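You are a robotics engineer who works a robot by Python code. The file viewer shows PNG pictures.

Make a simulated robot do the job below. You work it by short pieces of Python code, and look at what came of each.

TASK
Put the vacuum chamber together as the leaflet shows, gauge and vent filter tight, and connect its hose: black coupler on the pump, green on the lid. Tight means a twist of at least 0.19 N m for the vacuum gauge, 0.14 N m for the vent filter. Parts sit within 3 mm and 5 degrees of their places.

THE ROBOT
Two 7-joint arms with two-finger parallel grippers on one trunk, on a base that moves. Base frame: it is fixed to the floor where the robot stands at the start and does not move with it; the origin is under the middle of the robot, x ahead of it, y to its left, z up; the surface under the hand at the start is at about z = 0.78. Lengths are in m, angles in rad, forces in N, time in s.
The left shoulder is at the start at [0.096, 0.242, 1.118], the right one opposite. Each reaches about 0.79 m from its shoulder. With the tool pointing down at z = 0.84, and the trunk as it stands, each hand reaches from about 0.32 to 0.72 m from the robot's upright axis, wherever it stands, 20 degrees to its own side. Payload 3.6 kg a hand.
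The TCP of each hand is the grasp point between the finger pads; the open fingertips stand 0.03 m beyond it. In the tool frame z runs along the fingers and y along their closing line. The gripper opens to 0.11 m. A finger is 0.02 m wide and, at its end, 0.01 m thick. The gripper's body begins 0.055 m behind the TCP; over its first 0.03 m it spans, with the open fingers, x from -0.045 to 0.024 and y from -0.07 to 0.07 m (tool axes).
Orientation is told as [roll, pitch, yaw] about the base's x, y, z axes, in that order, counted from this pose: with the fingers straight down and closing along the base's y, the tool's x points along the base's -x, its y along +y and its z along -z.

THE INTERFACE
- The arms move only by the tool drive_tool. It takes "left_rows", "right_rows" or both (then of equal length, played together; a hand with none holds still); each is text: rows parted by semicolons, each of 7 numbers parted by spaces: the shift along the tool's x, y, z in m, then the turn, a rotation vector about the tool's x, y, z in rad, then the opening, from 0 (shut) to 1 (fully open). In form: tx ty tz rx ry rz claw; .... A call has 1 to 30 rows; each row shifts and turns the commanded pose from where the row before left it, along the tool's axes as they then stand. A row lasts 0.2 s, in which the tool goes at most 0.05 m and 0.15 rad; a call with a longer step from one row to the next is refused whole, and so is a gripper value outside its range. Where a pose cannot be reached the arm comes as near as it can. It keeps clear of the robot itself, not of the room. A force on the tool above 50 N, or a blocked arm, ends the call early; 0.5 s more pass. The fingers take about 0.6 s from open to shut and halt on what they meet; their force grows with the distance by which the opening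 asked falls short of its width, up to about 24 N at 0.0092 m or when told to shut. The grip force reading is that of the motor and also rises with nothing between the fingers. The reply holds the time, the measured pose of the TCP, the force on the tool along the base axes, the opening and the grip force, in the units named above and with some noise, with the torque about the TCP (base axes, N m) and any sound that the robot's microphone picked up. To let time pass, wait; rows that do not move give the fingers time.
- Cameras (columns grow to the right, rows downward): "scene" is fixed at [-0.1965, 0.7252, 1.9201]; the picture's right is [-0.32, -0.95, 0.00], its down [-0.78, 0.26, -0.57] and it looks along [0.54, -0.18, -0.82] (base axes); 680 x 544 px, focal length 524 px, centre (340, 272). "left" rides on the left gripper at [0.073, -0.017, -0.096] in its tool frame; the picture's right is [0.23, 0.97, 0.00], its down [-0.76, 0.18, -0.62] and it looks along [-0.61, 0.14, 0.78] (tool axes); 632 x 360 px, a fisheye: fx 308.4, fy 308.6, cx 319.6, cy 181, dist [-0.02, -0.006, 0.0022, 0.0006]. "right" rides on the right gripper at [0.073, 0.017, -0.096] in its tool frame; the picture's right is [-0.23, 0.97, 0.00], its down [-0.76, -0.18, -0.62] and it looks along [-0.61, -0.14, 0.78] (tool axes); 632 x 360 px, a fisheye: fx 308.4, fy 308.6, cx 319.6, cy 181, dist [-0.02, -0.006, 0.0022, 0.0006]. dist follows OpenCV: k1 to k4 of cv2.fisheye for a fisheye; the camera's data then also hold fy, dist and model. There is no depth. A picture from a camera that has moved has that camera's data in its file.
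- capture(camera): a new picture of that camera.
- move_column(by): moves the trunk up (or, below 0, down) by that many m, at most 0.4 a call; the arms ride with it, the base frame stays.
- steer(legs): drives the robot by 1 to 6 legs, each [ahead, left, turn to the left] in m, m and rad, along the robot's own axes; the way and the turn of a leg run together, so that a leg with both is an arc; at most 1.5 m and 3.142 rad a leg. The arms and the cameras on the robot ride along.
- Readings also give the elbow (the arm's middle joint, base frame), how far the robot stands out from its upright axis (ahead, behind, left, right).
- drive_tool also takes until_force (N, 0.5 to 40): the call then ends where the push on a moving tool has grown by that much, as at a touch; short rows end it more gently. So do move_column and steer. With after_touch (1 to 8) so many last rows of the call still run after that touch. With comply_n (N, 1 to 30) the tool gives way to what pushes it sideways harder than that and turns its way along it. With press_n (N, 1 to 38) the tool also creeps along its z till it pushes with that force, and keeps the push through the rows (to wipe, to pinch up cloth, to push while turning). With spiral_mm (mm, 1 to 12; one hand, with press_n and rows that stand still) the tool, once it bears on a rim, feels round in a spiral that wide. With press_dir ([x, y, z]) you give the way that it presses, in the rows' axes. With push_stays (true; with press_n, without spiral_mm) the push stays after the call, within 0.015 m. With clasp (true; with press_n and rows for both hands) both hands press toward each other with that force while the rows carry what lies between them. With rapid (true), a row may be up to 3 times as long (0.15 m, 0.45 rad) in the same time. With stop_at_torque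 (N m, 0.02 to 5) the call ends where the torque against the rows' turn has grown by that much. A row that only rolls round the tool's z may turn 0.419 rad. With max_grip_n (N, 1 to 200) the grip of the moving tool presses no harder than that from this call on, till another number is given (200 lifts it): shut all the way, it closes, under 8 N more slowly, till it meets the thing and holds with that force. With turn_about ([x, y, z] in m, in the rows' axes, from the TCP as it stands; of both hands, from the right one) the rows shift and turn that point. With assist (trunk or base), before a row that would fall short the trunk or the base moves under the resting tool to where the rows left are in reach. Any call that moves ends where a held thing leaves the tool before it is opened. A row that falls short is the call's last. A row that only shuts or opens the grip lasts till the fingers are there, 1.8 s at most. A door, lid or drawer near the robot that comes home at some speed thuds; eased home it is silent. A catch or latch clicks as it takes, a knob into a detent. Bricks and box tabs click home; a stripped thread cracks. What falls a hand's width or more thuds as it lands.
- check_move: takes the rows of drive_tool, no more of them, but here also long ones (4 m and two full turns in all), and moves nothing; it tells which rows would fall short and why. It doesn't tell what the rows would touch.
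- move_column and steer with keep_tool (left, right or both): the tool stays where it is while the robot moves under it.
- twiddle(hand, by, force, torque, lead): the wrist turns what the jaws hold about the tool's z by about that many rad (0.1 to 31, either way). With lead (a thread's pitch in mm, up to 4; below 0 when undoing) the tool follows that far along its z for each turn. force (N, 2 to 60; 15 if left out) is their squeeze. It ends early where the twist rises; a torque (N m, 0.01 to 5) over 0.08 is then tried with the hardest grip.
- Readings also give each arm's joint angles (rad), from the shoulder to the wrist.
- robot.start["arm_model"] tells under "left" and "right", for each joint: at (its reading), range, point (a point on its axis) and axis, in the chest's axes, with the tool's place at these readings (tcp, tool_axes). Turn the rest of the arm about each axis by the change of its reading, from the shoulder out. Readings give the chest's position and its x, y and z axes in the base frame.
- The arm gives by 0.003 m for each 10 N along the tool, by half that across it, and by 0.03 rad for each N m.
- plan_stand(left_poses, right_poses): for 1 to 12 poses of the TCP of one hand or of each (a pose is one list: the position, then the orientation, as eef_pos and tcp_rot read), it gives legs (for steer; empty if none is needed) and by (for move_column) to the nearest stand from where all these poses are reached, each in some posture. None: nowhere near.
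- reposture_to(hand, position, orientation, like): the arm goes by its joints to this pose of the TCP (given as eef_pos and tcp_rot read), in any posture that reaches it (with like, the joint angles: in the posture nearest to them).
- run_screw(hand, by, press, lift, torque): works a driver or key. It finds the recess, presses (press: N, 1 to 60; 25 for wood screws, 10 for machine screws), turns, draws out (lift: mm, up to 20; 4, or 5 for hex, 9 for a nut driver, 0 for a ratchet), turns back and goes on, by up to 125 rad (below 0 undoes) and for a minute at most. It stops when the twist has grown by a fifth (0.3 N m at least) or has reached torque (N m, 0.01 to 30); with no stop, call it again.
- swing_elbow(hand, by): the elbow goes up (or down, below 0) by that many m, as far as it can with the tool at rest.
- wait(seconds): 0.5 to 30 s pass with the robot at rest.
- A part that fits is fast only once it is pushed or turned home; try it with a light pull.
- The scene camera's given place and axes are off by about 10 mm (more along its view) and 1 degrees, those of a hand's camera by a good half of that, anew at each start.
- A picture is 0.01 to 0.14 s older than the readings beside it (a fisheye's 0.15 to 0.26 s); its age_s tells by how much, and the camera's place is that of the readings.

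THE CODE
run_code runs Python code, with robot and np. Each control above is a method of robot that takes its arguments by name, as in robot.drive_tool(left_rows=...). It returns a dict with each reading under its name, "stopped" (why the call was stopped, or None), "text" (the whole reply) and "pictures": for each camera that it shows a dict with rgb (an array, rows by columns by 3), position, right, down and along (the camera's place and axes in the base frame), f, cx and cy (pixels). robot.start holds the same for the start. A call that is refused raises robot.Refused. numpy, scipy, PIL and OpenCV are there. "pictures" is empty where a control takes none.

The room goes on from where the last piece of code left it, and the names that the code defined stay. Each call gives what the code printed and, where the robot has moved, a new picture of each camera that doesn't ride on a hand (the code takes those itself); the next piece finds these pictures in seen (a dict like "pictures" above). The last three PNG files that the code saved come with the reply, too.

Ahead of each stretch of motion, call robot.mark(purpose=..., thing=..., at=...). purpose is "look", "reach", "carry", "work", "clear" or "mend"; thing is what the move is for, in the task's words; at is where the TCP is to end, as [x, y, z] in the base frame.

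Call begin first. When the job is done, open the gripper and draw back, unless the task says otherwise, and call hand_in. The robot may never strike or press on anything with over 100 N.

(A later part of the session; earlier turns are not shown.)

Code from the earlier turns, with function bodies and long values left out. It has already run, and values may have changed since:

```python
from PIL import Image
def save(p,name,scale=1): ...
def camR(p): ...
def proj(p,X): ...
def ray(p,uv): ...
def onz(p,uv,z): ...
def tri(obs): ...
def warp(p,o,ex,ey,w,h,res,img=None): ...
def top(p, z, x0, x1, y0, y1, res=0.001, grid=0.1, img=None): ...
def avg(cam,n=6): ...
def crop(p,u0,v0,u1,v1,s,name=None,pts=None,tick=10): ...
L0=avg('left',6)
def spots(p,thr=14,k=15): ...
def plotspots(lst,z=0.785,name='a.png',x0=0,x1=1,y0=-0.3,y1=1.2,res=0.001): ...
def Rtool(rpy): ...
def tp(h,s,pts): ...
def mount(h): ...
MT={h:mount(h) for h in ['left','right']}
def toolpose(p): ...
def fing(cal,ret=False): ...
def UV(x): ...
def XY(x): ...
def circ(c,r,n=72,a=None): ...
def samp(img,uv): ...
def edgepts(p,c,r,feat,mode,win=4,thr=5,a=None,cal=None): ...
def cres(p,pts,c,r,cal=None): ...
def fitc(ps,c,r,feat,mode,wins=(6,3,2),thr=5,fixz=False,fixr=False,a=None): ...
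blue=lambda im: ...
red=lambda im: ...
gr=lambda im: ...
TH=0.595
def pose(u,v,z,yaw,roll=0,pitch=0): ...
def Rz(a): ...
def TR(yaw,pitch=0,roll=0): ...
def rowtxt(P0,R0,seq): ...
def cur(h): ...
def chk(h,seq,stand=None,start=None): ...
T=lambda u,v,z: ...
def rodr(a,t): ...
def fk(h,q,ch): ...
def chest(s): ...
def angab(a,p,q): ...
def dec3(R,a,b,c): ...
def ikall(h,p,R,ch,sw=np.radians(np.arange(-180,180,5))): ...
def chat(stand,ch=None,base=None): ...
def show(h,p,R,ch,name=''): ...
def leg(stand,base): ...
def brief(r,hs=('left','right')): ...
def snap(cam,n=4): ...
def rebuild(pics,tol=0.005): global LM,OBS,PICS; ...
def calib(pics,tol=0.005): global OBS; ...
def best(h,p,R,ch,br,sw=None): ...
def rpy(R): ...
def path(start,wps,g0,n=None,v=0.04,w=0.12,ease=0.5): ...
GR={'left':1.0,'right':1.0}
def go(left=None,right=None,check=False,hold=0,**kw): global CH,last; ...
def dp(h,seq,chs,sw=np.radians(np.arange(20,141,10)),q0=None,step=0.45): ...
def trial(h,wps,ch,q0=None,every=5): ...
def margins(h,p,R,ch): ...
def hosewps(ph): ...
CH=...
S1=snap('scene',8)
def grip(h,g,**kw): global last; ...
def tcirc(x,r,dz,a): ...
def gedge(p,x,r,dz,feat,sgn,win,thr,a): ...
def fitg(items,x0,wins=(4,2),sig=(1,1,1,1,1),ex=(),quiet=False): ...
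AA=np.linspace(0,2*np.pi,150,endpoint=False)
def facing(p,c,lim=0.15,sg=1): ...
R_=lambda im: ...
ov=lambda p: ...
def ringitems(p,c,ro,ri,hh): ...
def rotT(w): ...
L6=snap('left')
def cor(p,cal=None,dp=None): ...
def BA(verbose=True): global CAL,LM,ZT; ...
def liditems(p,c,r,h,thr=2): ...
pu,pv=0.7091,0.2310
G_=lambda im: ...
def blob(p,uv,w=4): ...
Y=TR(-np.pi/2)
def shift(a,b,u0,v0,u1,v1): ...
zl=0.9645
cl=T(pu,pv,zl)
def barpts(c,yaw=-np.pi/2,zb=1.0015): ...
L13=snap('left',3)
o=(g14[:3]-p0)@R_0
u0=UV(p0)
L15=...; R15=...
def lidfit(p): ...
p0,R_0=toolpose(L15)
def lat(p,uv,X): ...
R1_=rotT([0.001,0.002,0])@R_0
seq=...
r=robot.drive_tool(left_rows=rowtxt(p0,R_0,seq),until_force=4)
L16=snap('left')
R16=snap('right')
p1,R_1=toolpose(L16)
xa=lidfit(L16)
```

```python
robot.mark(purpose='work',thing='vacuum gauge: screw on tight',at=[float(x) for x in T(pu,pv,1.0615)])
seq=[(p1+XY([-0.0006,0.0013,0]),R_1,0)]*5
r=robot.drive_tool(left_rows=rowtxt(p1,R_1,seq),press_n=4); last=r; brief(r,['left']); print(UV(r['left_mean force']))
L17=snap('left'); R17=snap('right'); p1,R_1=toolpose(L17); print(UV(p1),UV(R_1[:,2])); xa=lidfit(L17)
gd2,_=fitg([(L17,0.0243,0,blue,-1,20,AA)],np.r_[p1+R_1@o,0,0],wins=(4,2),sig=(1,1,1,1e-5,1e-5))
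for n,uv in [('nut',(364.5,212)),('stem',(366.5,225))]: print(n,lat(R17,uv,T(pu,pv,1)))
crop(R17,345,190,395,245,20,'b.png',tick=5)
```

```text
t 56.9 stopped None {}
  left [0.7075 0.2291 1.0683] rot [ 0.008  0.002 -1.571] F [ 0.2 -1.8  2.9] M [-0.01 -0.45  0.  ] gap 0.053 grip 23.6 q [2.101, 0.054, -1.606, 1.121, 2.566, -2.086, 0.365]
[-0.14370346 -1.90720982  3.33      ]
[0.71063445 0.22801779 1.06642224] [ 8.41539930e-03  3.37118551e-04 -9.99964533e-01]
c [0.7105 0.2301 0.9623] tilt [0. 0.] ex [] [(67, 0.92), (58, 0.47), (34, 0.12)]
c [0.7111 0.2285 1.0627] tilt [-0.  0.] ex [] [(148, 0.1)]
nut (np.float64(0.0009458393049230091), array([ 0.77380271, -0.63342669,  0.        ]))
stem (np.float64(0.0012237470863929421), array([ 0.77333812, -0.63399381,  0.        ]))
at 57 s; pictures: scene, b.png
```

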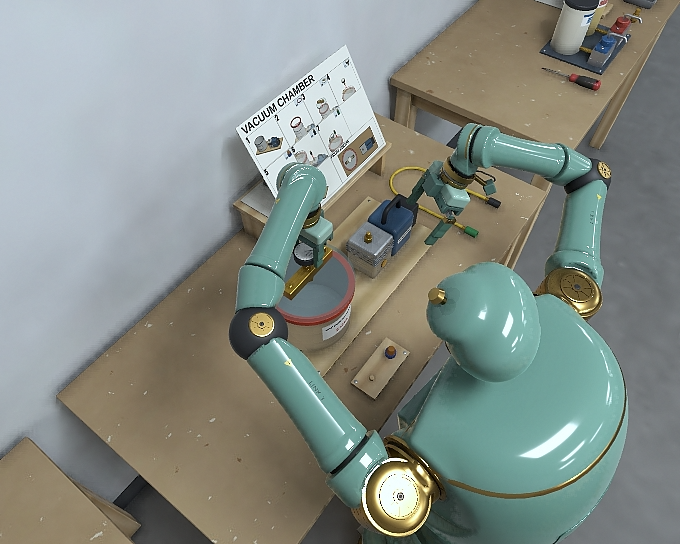

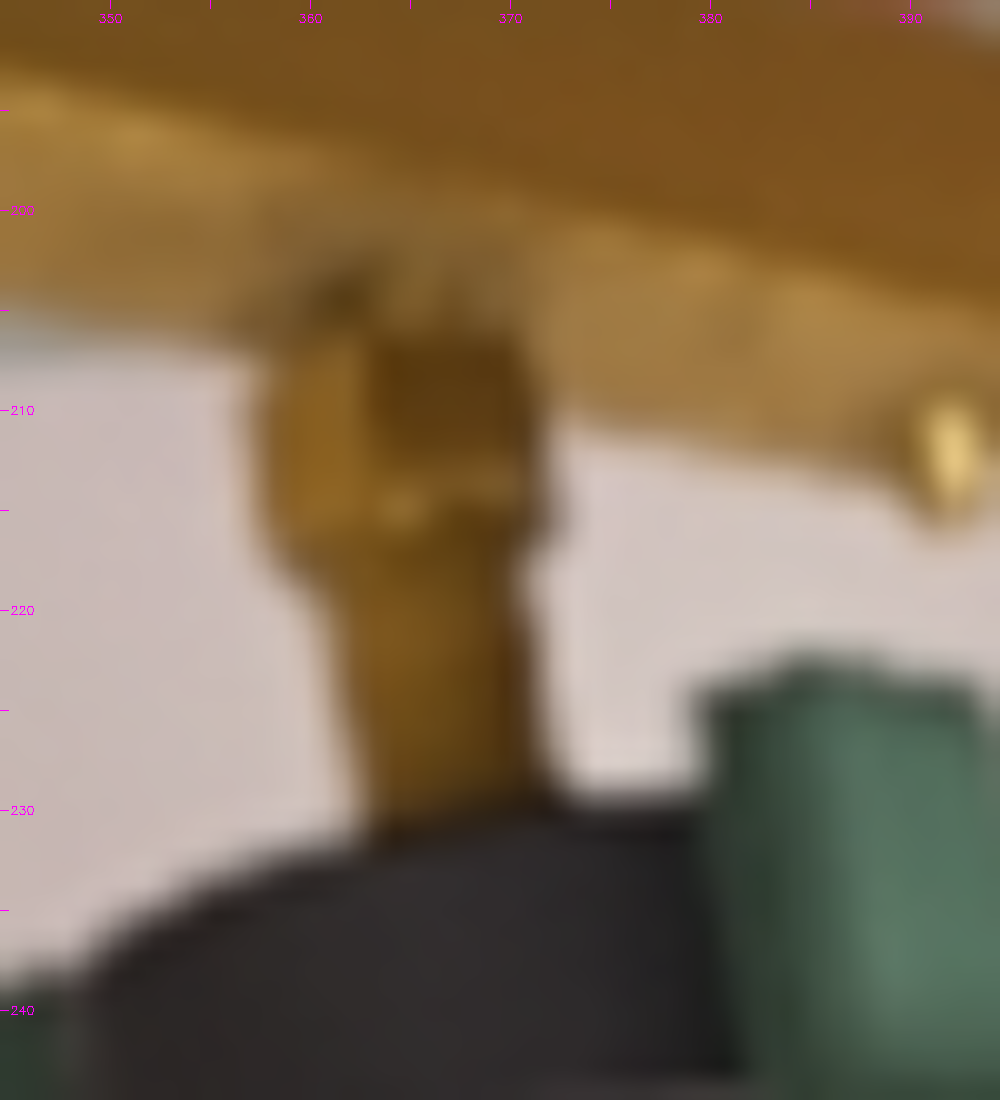

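```python
r=robot.twiddle(hand='left',by=6.3,force=12,torque=0.27,lead=1.4); last=r; print(r['text'])
GR['left']=r['left_finger_gap']/0.11
L18=snap('left'); R18=snap('right'); p1,R_1=toolpose(L18); print(UV(p1),UV(R_1[:,2]))
gd3,_=fitg([(L18,0.0243,0,blue,-1,20,AA)],np.r_[p1+R_1@o,0,0],wins=(10,4,2),sig=(1,1,1,1e-5,1e-5))
save(L18,'a.png',2); crop(R18,300,165,420,275,10,'b.png')
```

```text
t: 74.3
left_eef_pos: [0.4579, 0.5873, 1.0652]
left_tcp_rot: [-0.008, -0.007, 2.148]
left_contact_force: [1.3, -0.2, -0.1]
left_mean force: [0.52, 0.2, -0.16]
left_ft_torque: [0.01, -0.03, -0.01]
left_finger_gap: 0.0675
left_gripper_force: 0.0
left_joint angles: [1.798, -0.014, -1.073, 1.127, 2.524, -2.737, -2.311]
left_elbow: [0.2291, 0.7207, 1.1353]
right_eef_pos: [0.4501, 0.3172, 1.0905]
right_tcp_rot: [-0.001, -0.451, 1.494]
right_contact_force: [-0.5, -0.3, 0.0]
right_mean force: [-0.15, -0.11, -0.22]
right_ft_torque: [0.01, 0.0, 0.01]
right_finger_gap: 0.1101
right_gripper_force: 0.1
right_joint angles: [1.876, 1.227, -1.15, 2.161, 2.491, -1.834, 0.541]
right_elbow: [0.3839, -0.0251, 1.1431]
trunk travel left (down, up): [-0.235, 0.528]
robot x, y, heading: [-0.0428, 0.3565, 0.446]
stands out: [0.613, 0.31, 0.305, 0.598]
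chest position: [0.0246, 0.3873, 1.1208]
chest axes: [[0.881, 0.4227, -0.2124], [-0.4325, 0.9016, 0.0002], [0.1915, 0.0917, 0.9772]]
fingers rolled: 6.301
strokes: 3
[0.70895474 0.23118302 1.0645614 ] [ 0.00901128  0.00815079 -0.99992618]
c [0.7085 0.2321 1.0617] tilt [ 0. -0.] ex [] [(150, 0.1)]
at 74 s; pictures: scene, a.png, b.png
```

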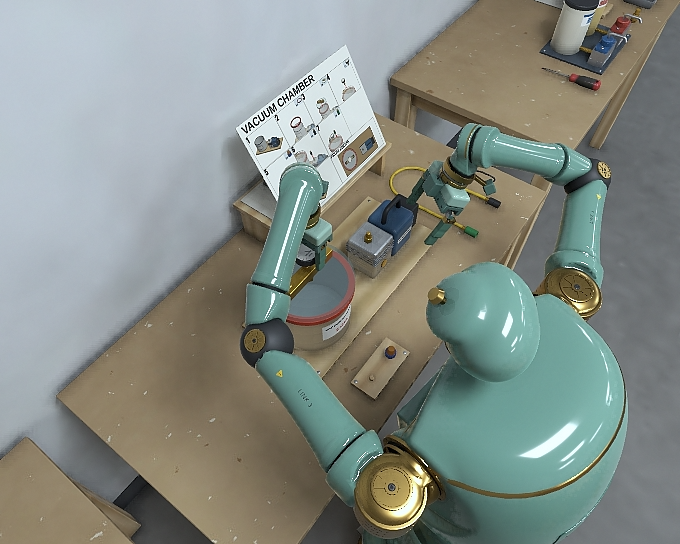

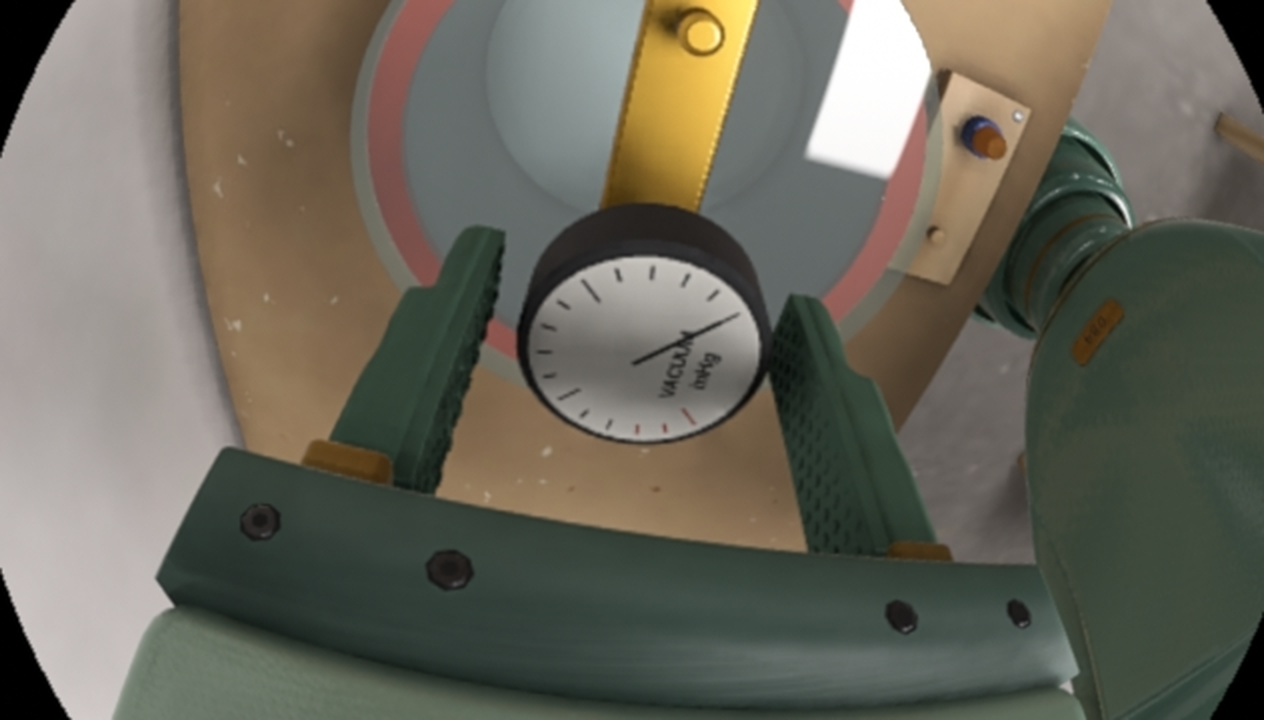

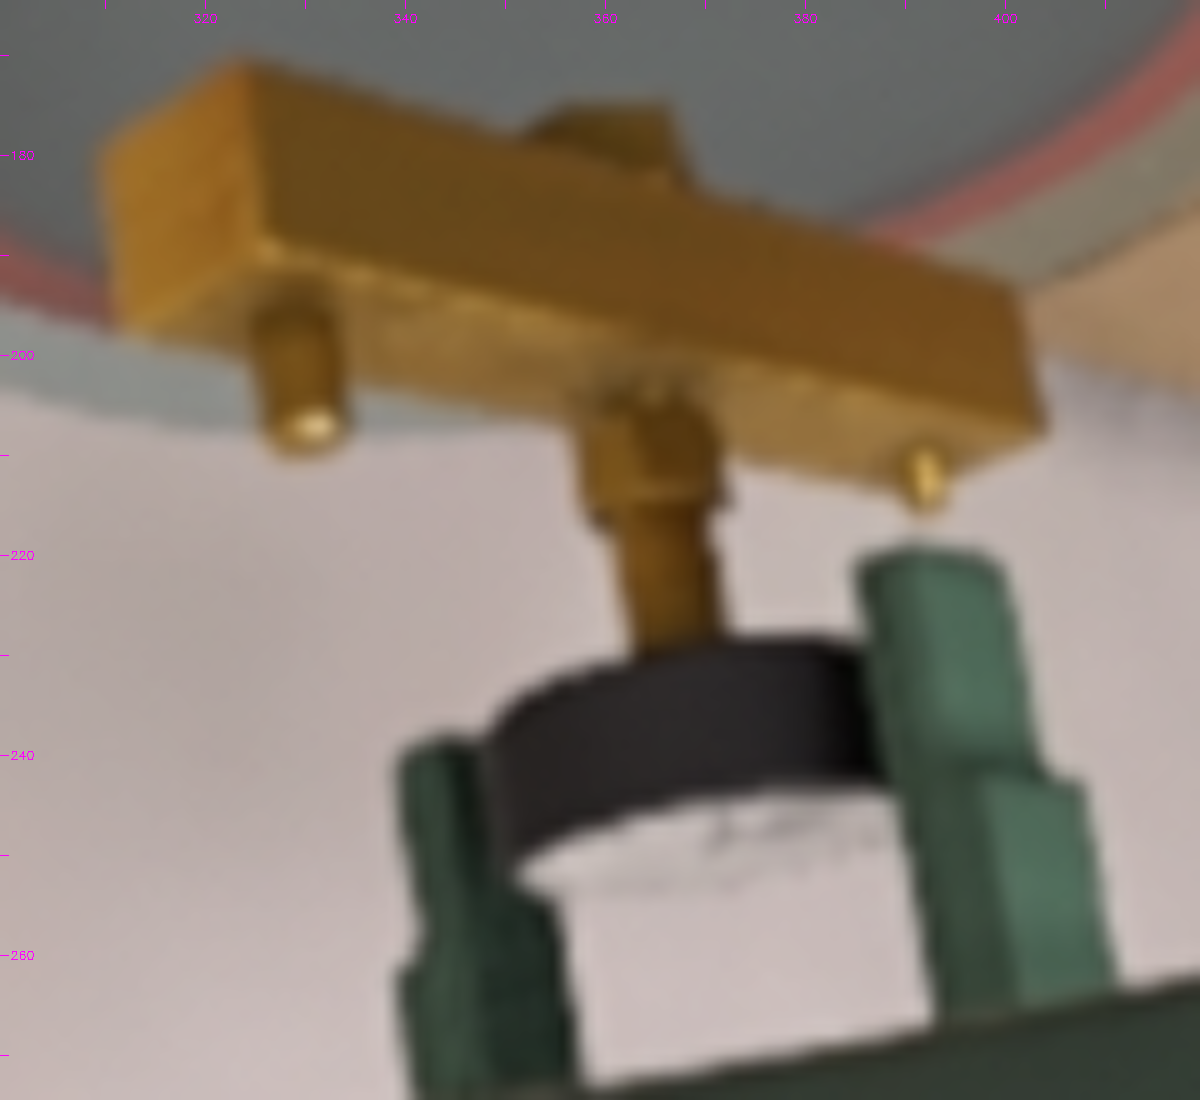

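```python
def rshift(a,b):
    print('pump',shift(a,b,170,20,280,110),'ringL',shift(a,b,270,125,300,165),'barb end',shift(a,b,305,165,342,215),'filter end',shift(a,b,385,188,410,218),'label',shift(a,b,355,55,410,105))
rshift(R17,R18); print('case',shift(R17,R18,345,222,378,245))
xa=lidfit(L18); print('barb',UV(onz(cor(L18),(350.3,16.3),xa[2]+0.053)[0]))
S18=snap('scene'); 
crop(S18,255,235,365,325,11,'b.png',pts=proj(cor(S18),np.vstack([barpts([pu,pv]),circ(cl,0.108,120)])))
```

```text
pump [ 0.03 -0.21] ringL [-0.08  0.02] barb end [ 0.22 -0.01] filter end [0.12 0.05] label [ 0.09 -0.12]
case [ 0.14 -1.06]
c [0.7087 0.2321 0.9634] tilt [-0. -0.] ex [] [(70, 0.31), (57, 0.78), (30, 0.28)]
barb [0.70931197 0.17115915 1.01636201]
at 74 s; pictures: b.png
```

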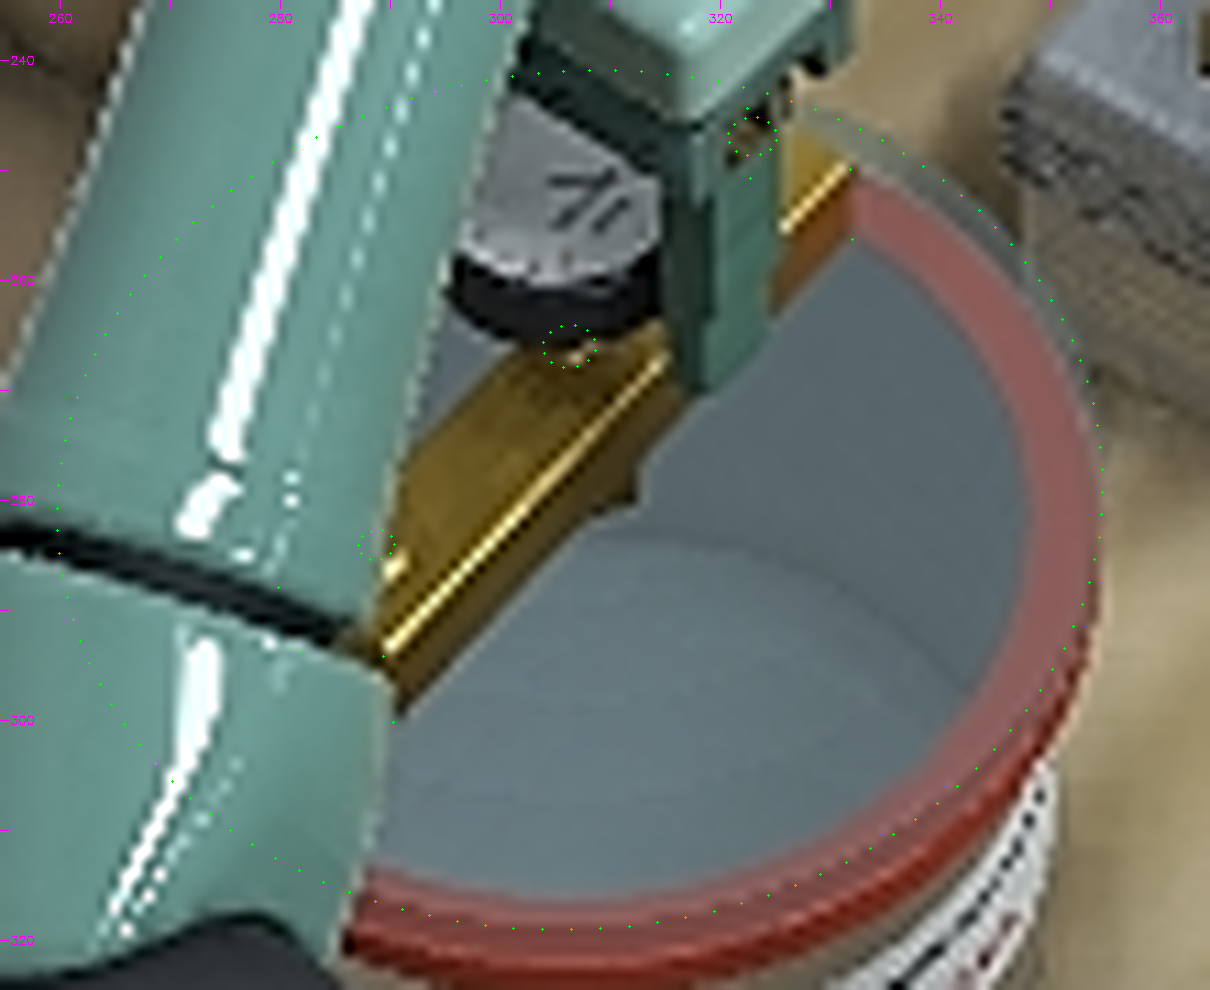

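```python
r=robot.twiddle(hand='left',by=22,force=12,torque=0.27,lead=1.5); last=r; t=r['text']; print(t[:330],'...',t[t.find('chest axes'):]); brief(r,['left'])
GR['left']=r['left_finger_gap']/0.11
L19=snap('left'); R19=snap('right'); p1,R_1=toolpose(L19); print(UV(p1),UV(R_1[:,2]))
gd3,_=fitg([(L19,0.0243,0,blue,-1,20,AA)],np.r_[p1+R_1@o,0,0],wins=(10,4,2),sig=(1,1,1,1e-5,1e-5))
save(L19,'a.png',2); crop(R19,300,165,420,275,10,'b.png'); rshift(R17,R19)
```

```text
t: 144.6
left_eef_pos: [0.4583, 0.5875, 1.0653]
left_tcp_rot: [-0.001, 0.001, 3.009]
left_contact_force: [-0.1, 0.5, 0.0]
left_mean force: [-0.07, 0.01, 0.29]
left_ft_torque: [0.0, -0.02, -0.01]
left_finger_gap: 0.0682
left_gripper_force: 0.1
left_joint angles: [1.937, 0.04, -1.33, 1.119, 2.485, -2.365, -1.735]
left_elbow: [0.22 ... chest axes: [[0.881, 0.4227, -0.2123], [-0.4326, 0.9016, 0.0002], [0.1915, 0.0917, 0.9772]]
fingers rolled: 18.343
strokes: 8
stopped: the twist at the wrist rose to the torque asked for
t 144.6 stopped the twist at the wrist rose to the torque asked for {}
  left [0.7088 0.2297 1.0653] rot [-1.000e-03  1.000e-03  2.414e+00] F [0.2 0.5 0. ] M [-0.01 -0.02 -0.01] gap 0.0682 grip 0.1 q [1.937, 0.04, -1.33, 1.119, 2.485, -2.365, -1.735]
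[0.71135515 0.229994   1.06517211] [ 0.00115846  0.00135847 -0.99999841]
c [0.709  0.2312 1.0585] tilt [0. 0.] ex [] [(150, 0.1)]
pump [ 0.09 -0.32] ringL [ 0.28 -0.29] barb end [ 1.   -0.19] filter end [0.12 0.09] label [ 0.18 -0.18]
at 145 s; pictures: scene, a.png, b.png
```

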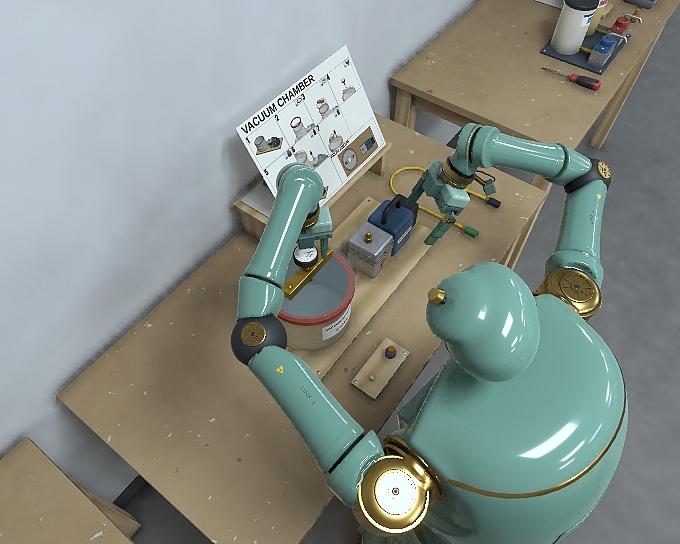

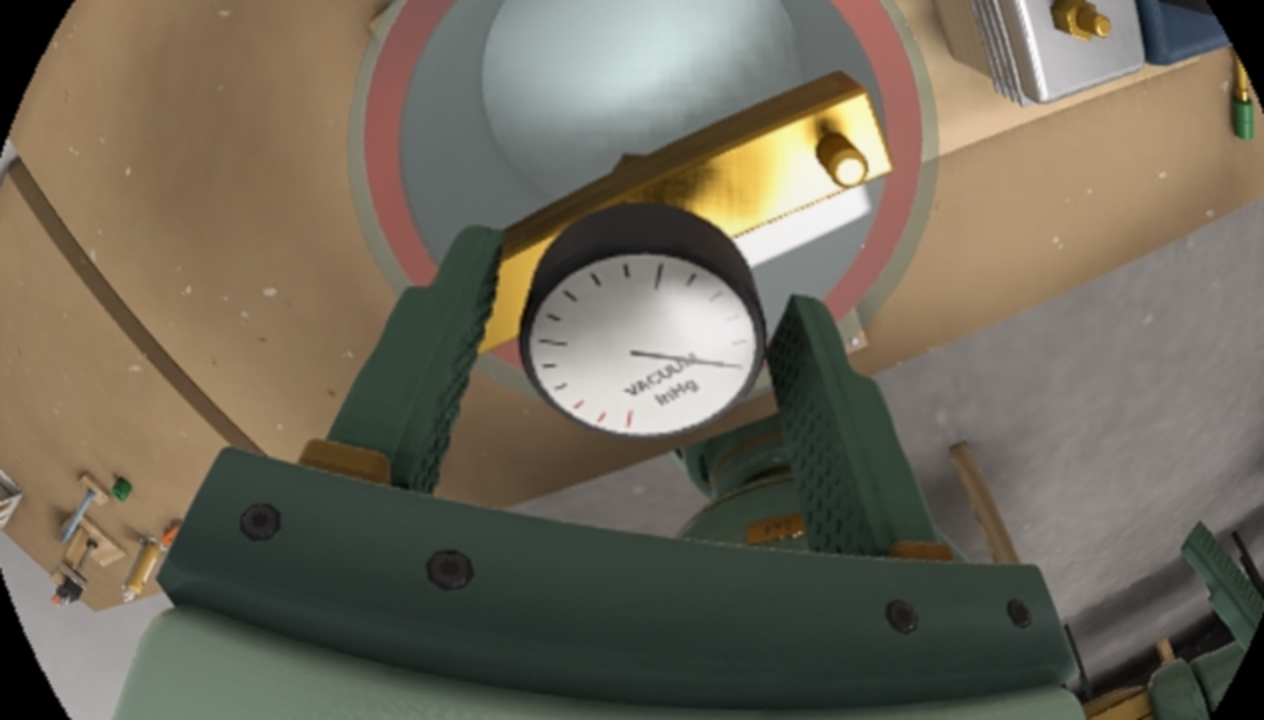

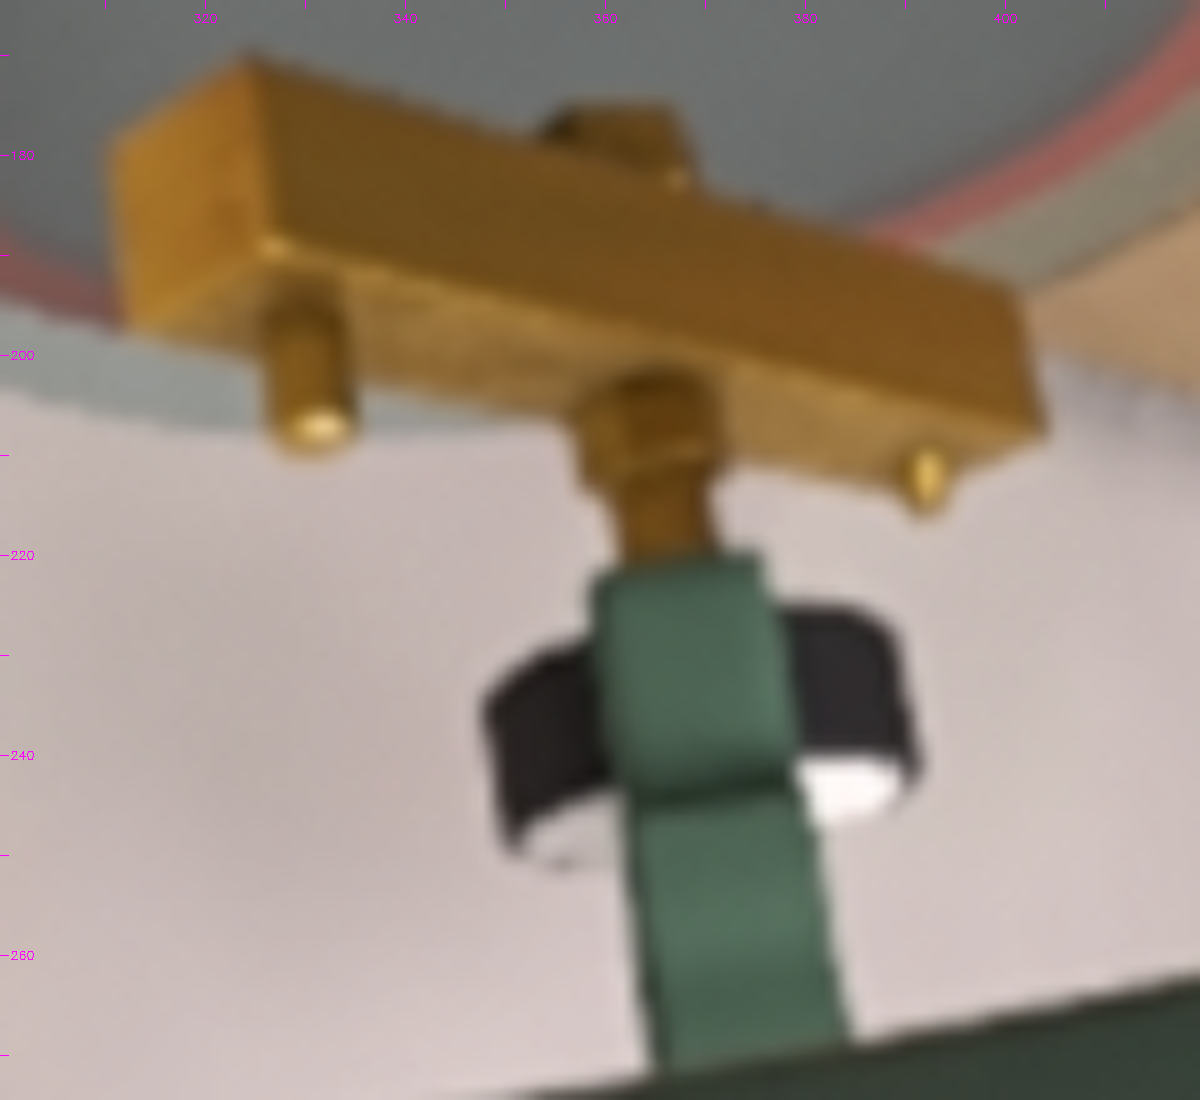

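```python
mc=cor(MT['left'])
def onx(uv,x=0.01):
    d_=ray(mc,uv)[0]; return mc['position']+d_*(x-mc['position'][0])/d_[0]
a=crop(L13,140,100,270,250,5);b=crop(L13,370,135,500,285,5); Image.fromarray(np.hstack([a,b])).save('a.png')
for n,uv in [('-y tip in',(251,115.5)),('-y tip out',(232,115)),('-y step in',(217,143)),('-y step out',(202.5,143.5)),('-y root out',(164,219)),('-y root in',(208,244)),('+y tip in',(395.5,147.3)),('+y tip out',(411,151)),('+y step in',(428.5,186)),('+y step out',(438,189)),('+y root out',(469,271))]:
    print(n,np.round(onx(uv),4))
crop(L13,255,190,330,265,12,'b.png',tick=5)
X,e=tri([(cor(L13),(289,243.5)),(cor(L6),(228,194.5)),(cor(L0),(284,17.2)),(cor(S1),(390.7,349)),(cor(L19),(0,0))][:4]);print('filter top',UV(X),e); fi=X
```

```text
-y tip in [ 0.01   -0.0348  0.0249]
-y tip out [ 0.01   -0.043   0.0221]
-y step in [ 0.01   -0.0431 -0.0018]
-y step out [ 0.01   -0.0483 -0.0039]
-y root out [ 0.01   -0.0479 -0.0437]
-y root in [ 0.01   -0.0331 -0.0488]
+y tip in [0.01   0.0344 0.0246]
+y tip out [0.01   0.0429 0.0247]
+y step in [ 0.01    0.0445 -0.0017]
+y step out [ 0.01    0.0492 -0.0023]
+y root out [ 0.01    0.0487 -0.0454]
filter top [0.48891231 0.19914323 0.82362291] [array([-1.5,  0.1]), array([-0. , -0.9]), array([0.4, 0.2]), array([ 0.1, -0.5])]
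at 145 s; pictures: a.png, b.png
```

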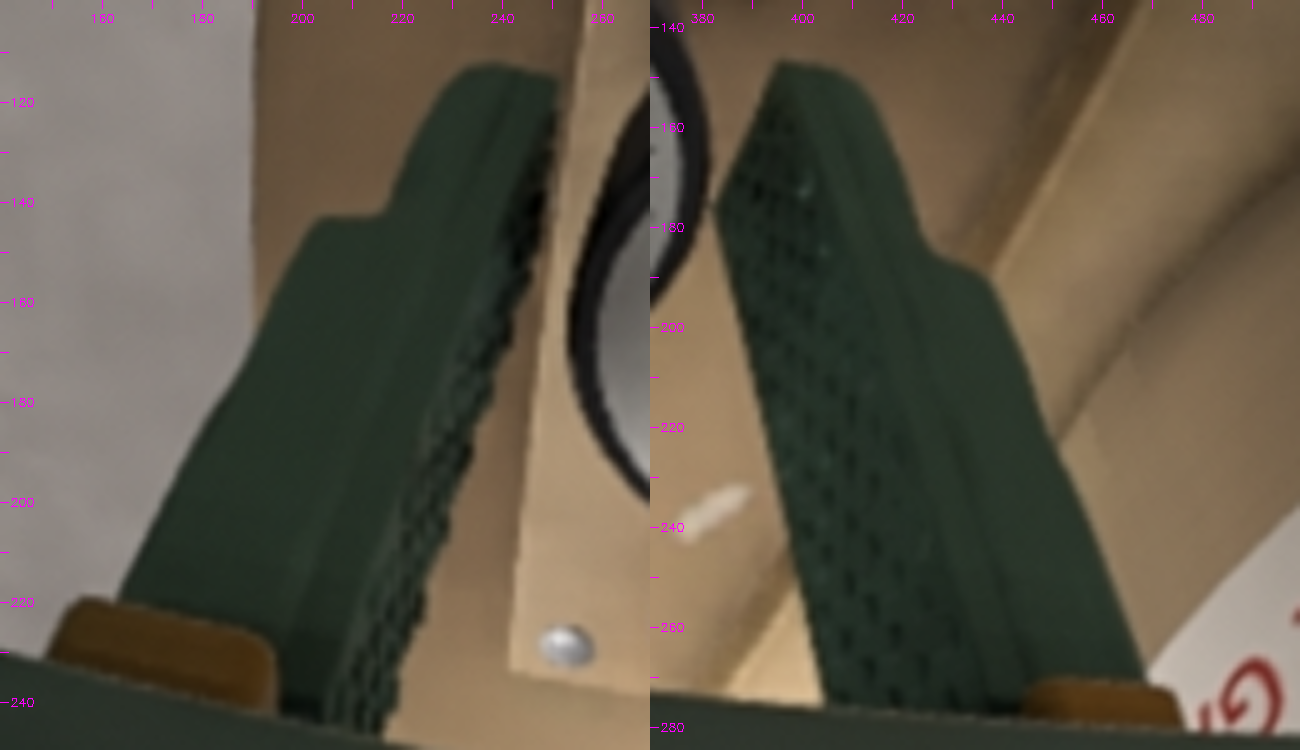

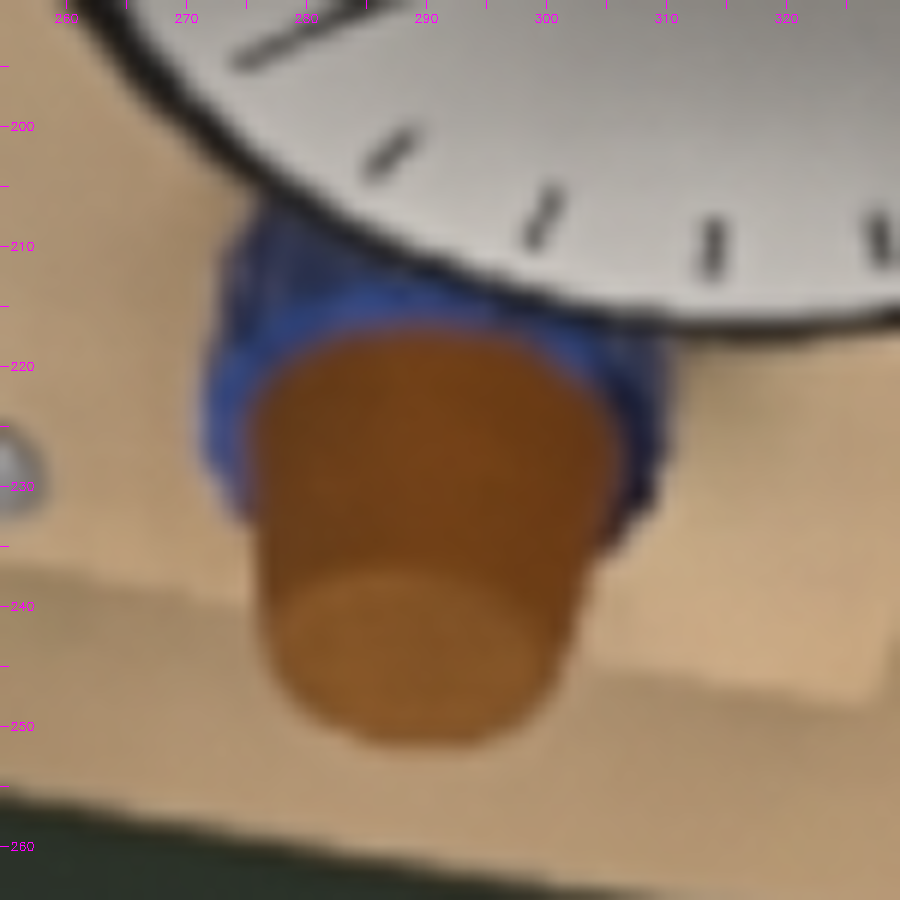

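```python
fu,fv=0.4893,0.1985
p0,R_0=cur('left'); u0=UV(p0); y0=rpy(R_0)[2]-TH-2*np.pi; print(y0)
wp=[(T(u0[0],u0[1],1.10),R_0,0.62),(T(0.65,0.228,1.11),TR(y0+0.5),0.55),(T(0.52,0.21,1.04),TR(y0+1.4),0.45),(T(fu,fv,0.93),TR(-np.pi/2-0.15),0.42),(T(fu,fv,0.868),Y,0.42)]
go(left=wp+[(T(fu,fv,0.82),Y,0.4)],check=True,w=0.14)
robot.mark(purpose='reach',thing='vent filter',at=[float(x) for x in T(fu,fv,0.8215)])
r=go(left=wp,v=0.035,w=0.14,ease=0.6,hold=1)
if r:
    L20=snap('left'); S20=snap('scene'); R20=snap('right'); save(L20,'a.png',2); crop(S20,255,225,365,325,10,'b.png',pts=proj(cor(S20),np.vstack([barpts([pu,pv]),circ(cl,0.108,120)])))
```

```text
-3.868082716414447
22 rows: every row is in reach
t 149.7 stopped None {}
  left [0.4877 0.1973 0.8666] rot [ 5.000e-03  1.000e-03 -1.566e+00] F [0.1 0.7 0.5] M [ 0.02 -0.    0.01] gap 0.0464 grip 0.2 q [2.239, -0.204, -2.114, 1.876, 2.171, -1.019, 0.688]
   at [0.4904 0.1978 0.8661] err mm [ 1.1 -0.7 -1.9] rot err [ 0.002 -0.005  0.002]
at 150 s; pictures: scene, a.png, b.png
```

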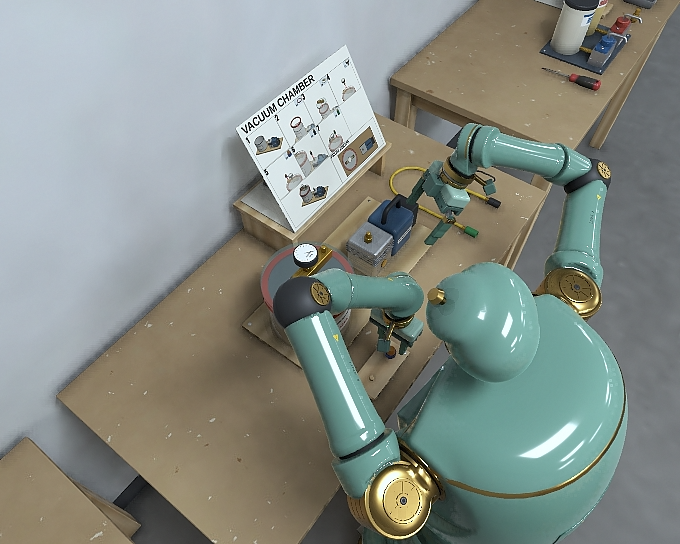

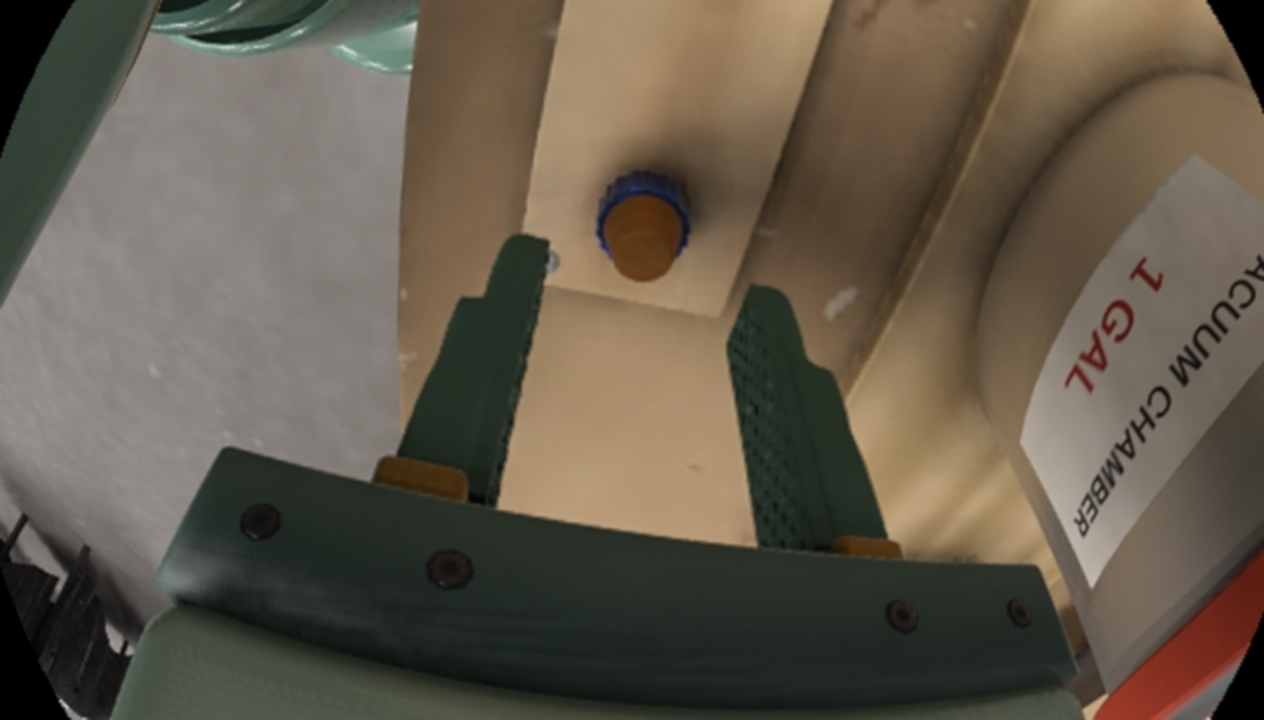

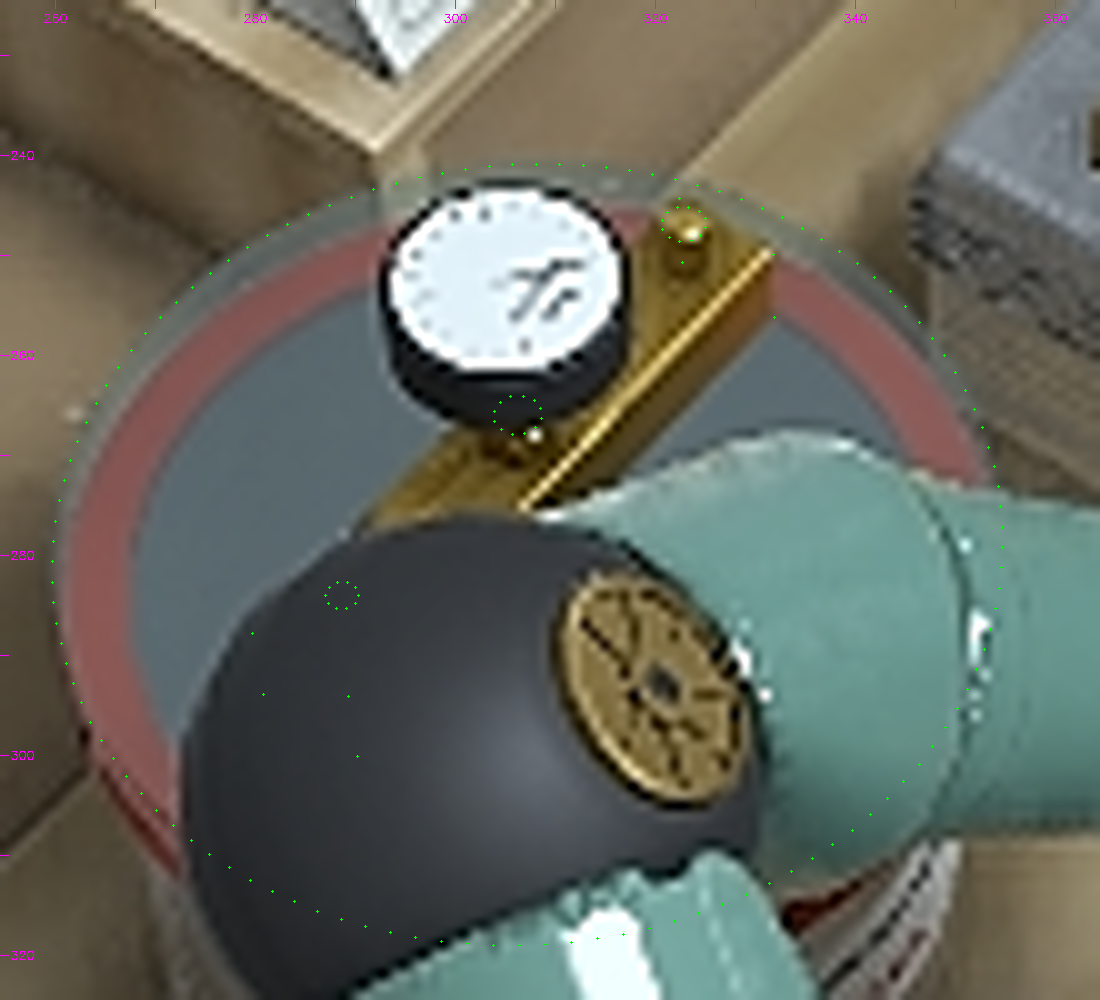

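```python
p,R,pts,_=fk('left',last['left_joint angles'],CH); print(np.round([UV(x) for x in pts],3))
p0,R_0=toolpose(L20)
br_=lambda im: im[...,0]-im[...,2]
def filtfit(p,c,quiet=False,sig=(1,1,1,1e-5,1e-5),ex=None):
    # c = centre of the blue base's bottom
    it=[(p,lambda x:x[5],0,br_,1,3,facing(p,c,0.3,1)),(p,lambda x:x[6],lambda x:x[7],blue,1,5,facing(p,c,0.2,-1))]
    return fitg(it,np.r_[c,0,0],wins=(6,3,2),ex=(0.0125,0.007,0.030),sig=sig)
c=T(fu,fv,0.793)
crop(L20,285,70,360,150,12,'a.png',tick=5,pts=proj(cor(L20),np.vstack([circ(c,0.0125,40),circ(c+[0,0,0.011],0.0125,40),circ(c+[0,0,0.030],0.007,30)])))
X,e=tri([(cor(L20),(321.3,127)),(cor(L6),(228,194.5)),(cor(L13),(288.5,244.3)),(cor(S1),(390.7,349))]);print('filter top',UV(X),e, 'tool',(X-p0)@R_0)
```

```text
[[0.282 0.475 1.117]
 [0.292 0.543 1.117]
 [0.37  0.512 1.157]
 [0.552 0.415 1.235]
 [0.547 0.334 1.183]
 [0.488 0.197 1.057]
 [0.488 0.197 1.002]]
filter top [0.48935904 0.20021445 0.82488032] [array([-1.7,  0.6]), array([-0.5, -1. ]), array([-0.2, -0.1]), array([-0.2, -0.5])] tool [ 0.00228584 -0.00122727  0.04125051]
at 150 s; pictures: a.png
```

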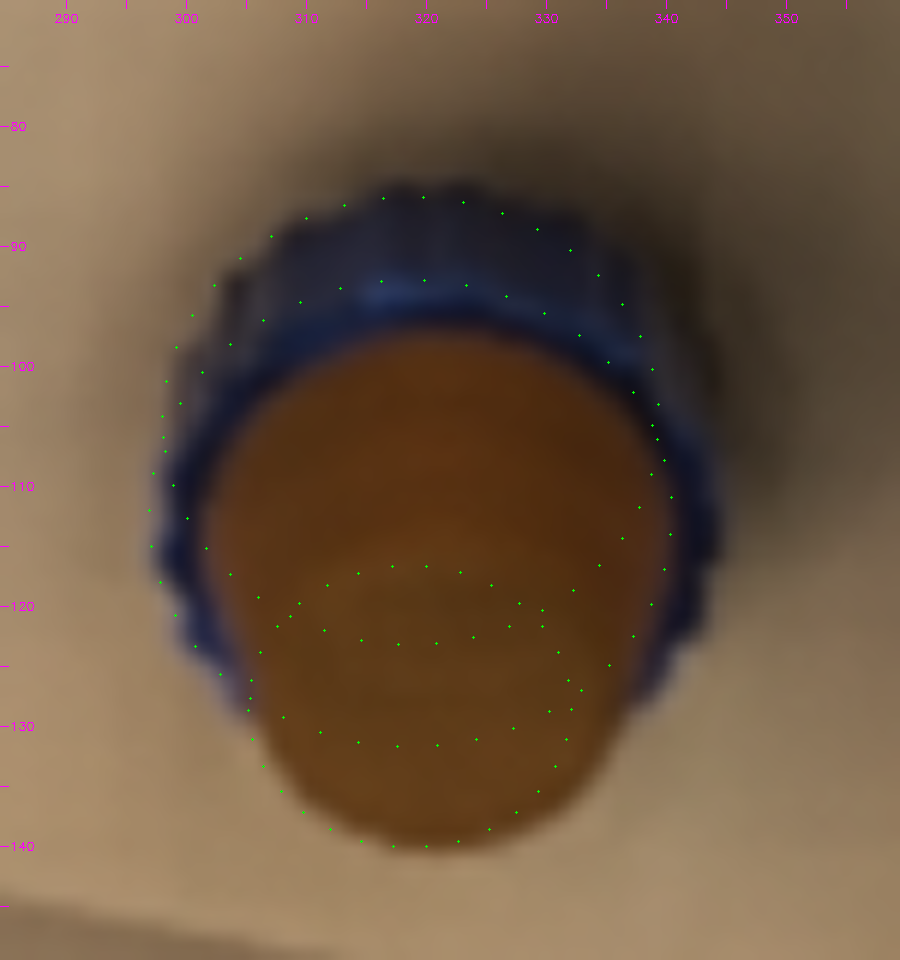

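```python
fu,fv=0.4902,0.1988
r=go(left=[(T(fu,fv,0.84),Y,0.38),(T(fu,fv,0.8222),Y,0.34)],v=0.014,ease=0.9,hold=1)
L21=snap('left',3); p0,R_0=toolpose(L21)
c=T(fu,fv,0.793)
def fov(p,c): return proj(cor(p),np.vstack([circ(c,0.0133,40),circ(c+[0,0,0.012],0.0133,40),circ(c+[0,0,0.030],0.0072,30)]))
crop(L21,255,95,385,205,8,'a.png',tick=5,pts=fov(L21,c))
```

```text
t 151.3 stopped None {}
  left [0.4879 0.1996 0.8256] rot [-0.002 -0.006 -1.575] F [ 0.4  0.9 -0.2] M [-0.03 -0.01 -0.02] gap 0.0374 grip 0.0 q [2.079, -0.188, -2.128, 1.852, 2.004, -1.065, 0.768]
   at [0.4898 0.1987 0.8237] err mm [-0.4 -0.1  1.5] rot err [-0.007  0.002 -0.006]
at 151 s; pictures: scene, a.png
```

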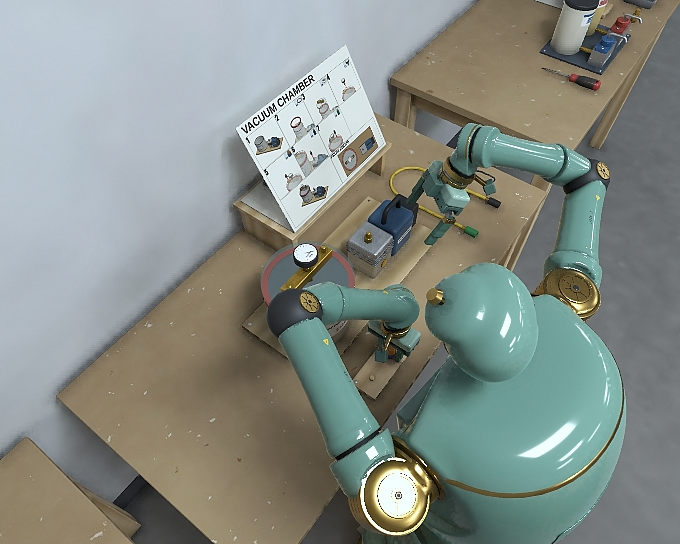

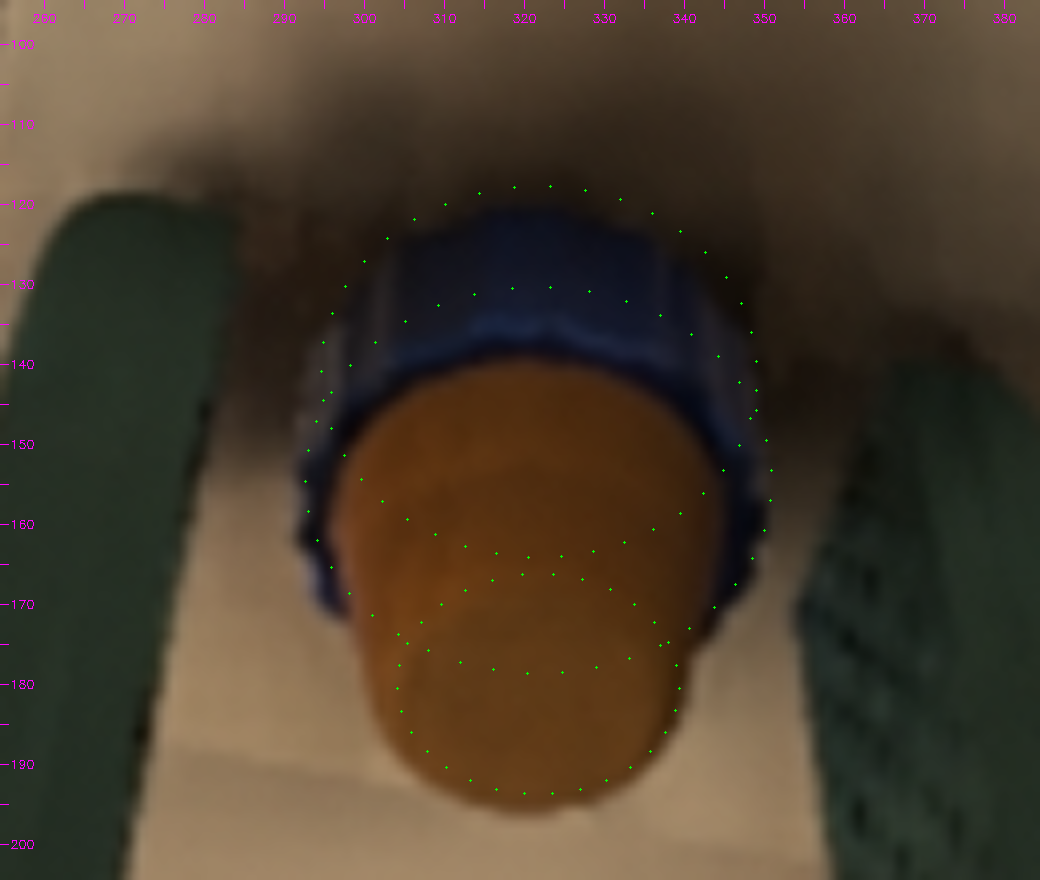

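```python
r=robot.drive_tool(left_rows='-0.0005 -0.0002 0 0 0 0 0.0; 0 0 0 0 0 0 0.0; 0 0 0 0 0 0 0.0'); GR['left']=0; last=r; brief(r,['left'])
L22=snap('left',3); p0,R_0=toolpose(L22); u0=UV(p0); print(u0)
fs=np.array([pu,pv+0.060])
if 0.022<r['left_finger_gap']<0.029:
    robot.mark(purpose='carry',thing='vent filter onto its stud on the lid',at=[float(x) for x in T(fs[0],fs[1],1.035)])
    r=go(left=[(T(u0[0],u0[1],0.855),Y,0),(T(0.50,0.215,0.95),Y,0),(T(0.58,0.28,1.05),Y,0),(T(0.67,0.293,1.066),Y,0),(T(fs[0],fs[1],1.052),Y,0)],v=0.035,ease=0.9,hold=1)
if r:
    L23=snap('left'); R23=snap('right'); save(L23,'a.png',2); crop(R23,330,180,430,270,11,'b.png')
```

```text
t 152.3 stopped None {}
  left [0.4873 0.1988 0.8254] rot [-1.000e-03 -5.000e-03 -1.573e+00] F [ 0.6 -0.   0.3] M [0.   0.02 0.  ] gap 0.0249 grip 24.0 q [2.08, -0.19, -2.126, 1.855, 2.004, -1.065, 0.771]
[0.48913344 0.19872376 0.8246245 ]
t 155.8 stopped None {}
  left [0.7063 0.2916 1.0511] rot [ 0.     0.005 -1.568] F [-0.9 -0.1 -0.2] M [ 0.02 -0.02 -0.04] gap 0.0249 grip 24.1 q [2.265, 0.234, -1.904, 1.372, 2.628, -1.787, 0.171]
   at [0.708  0.2919 1.0511] err mm [-1.1  0.9 -0.9] rot err [0.005 0.001 0.002]
at 156 s; pictures: scene, a.png, b.png
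```

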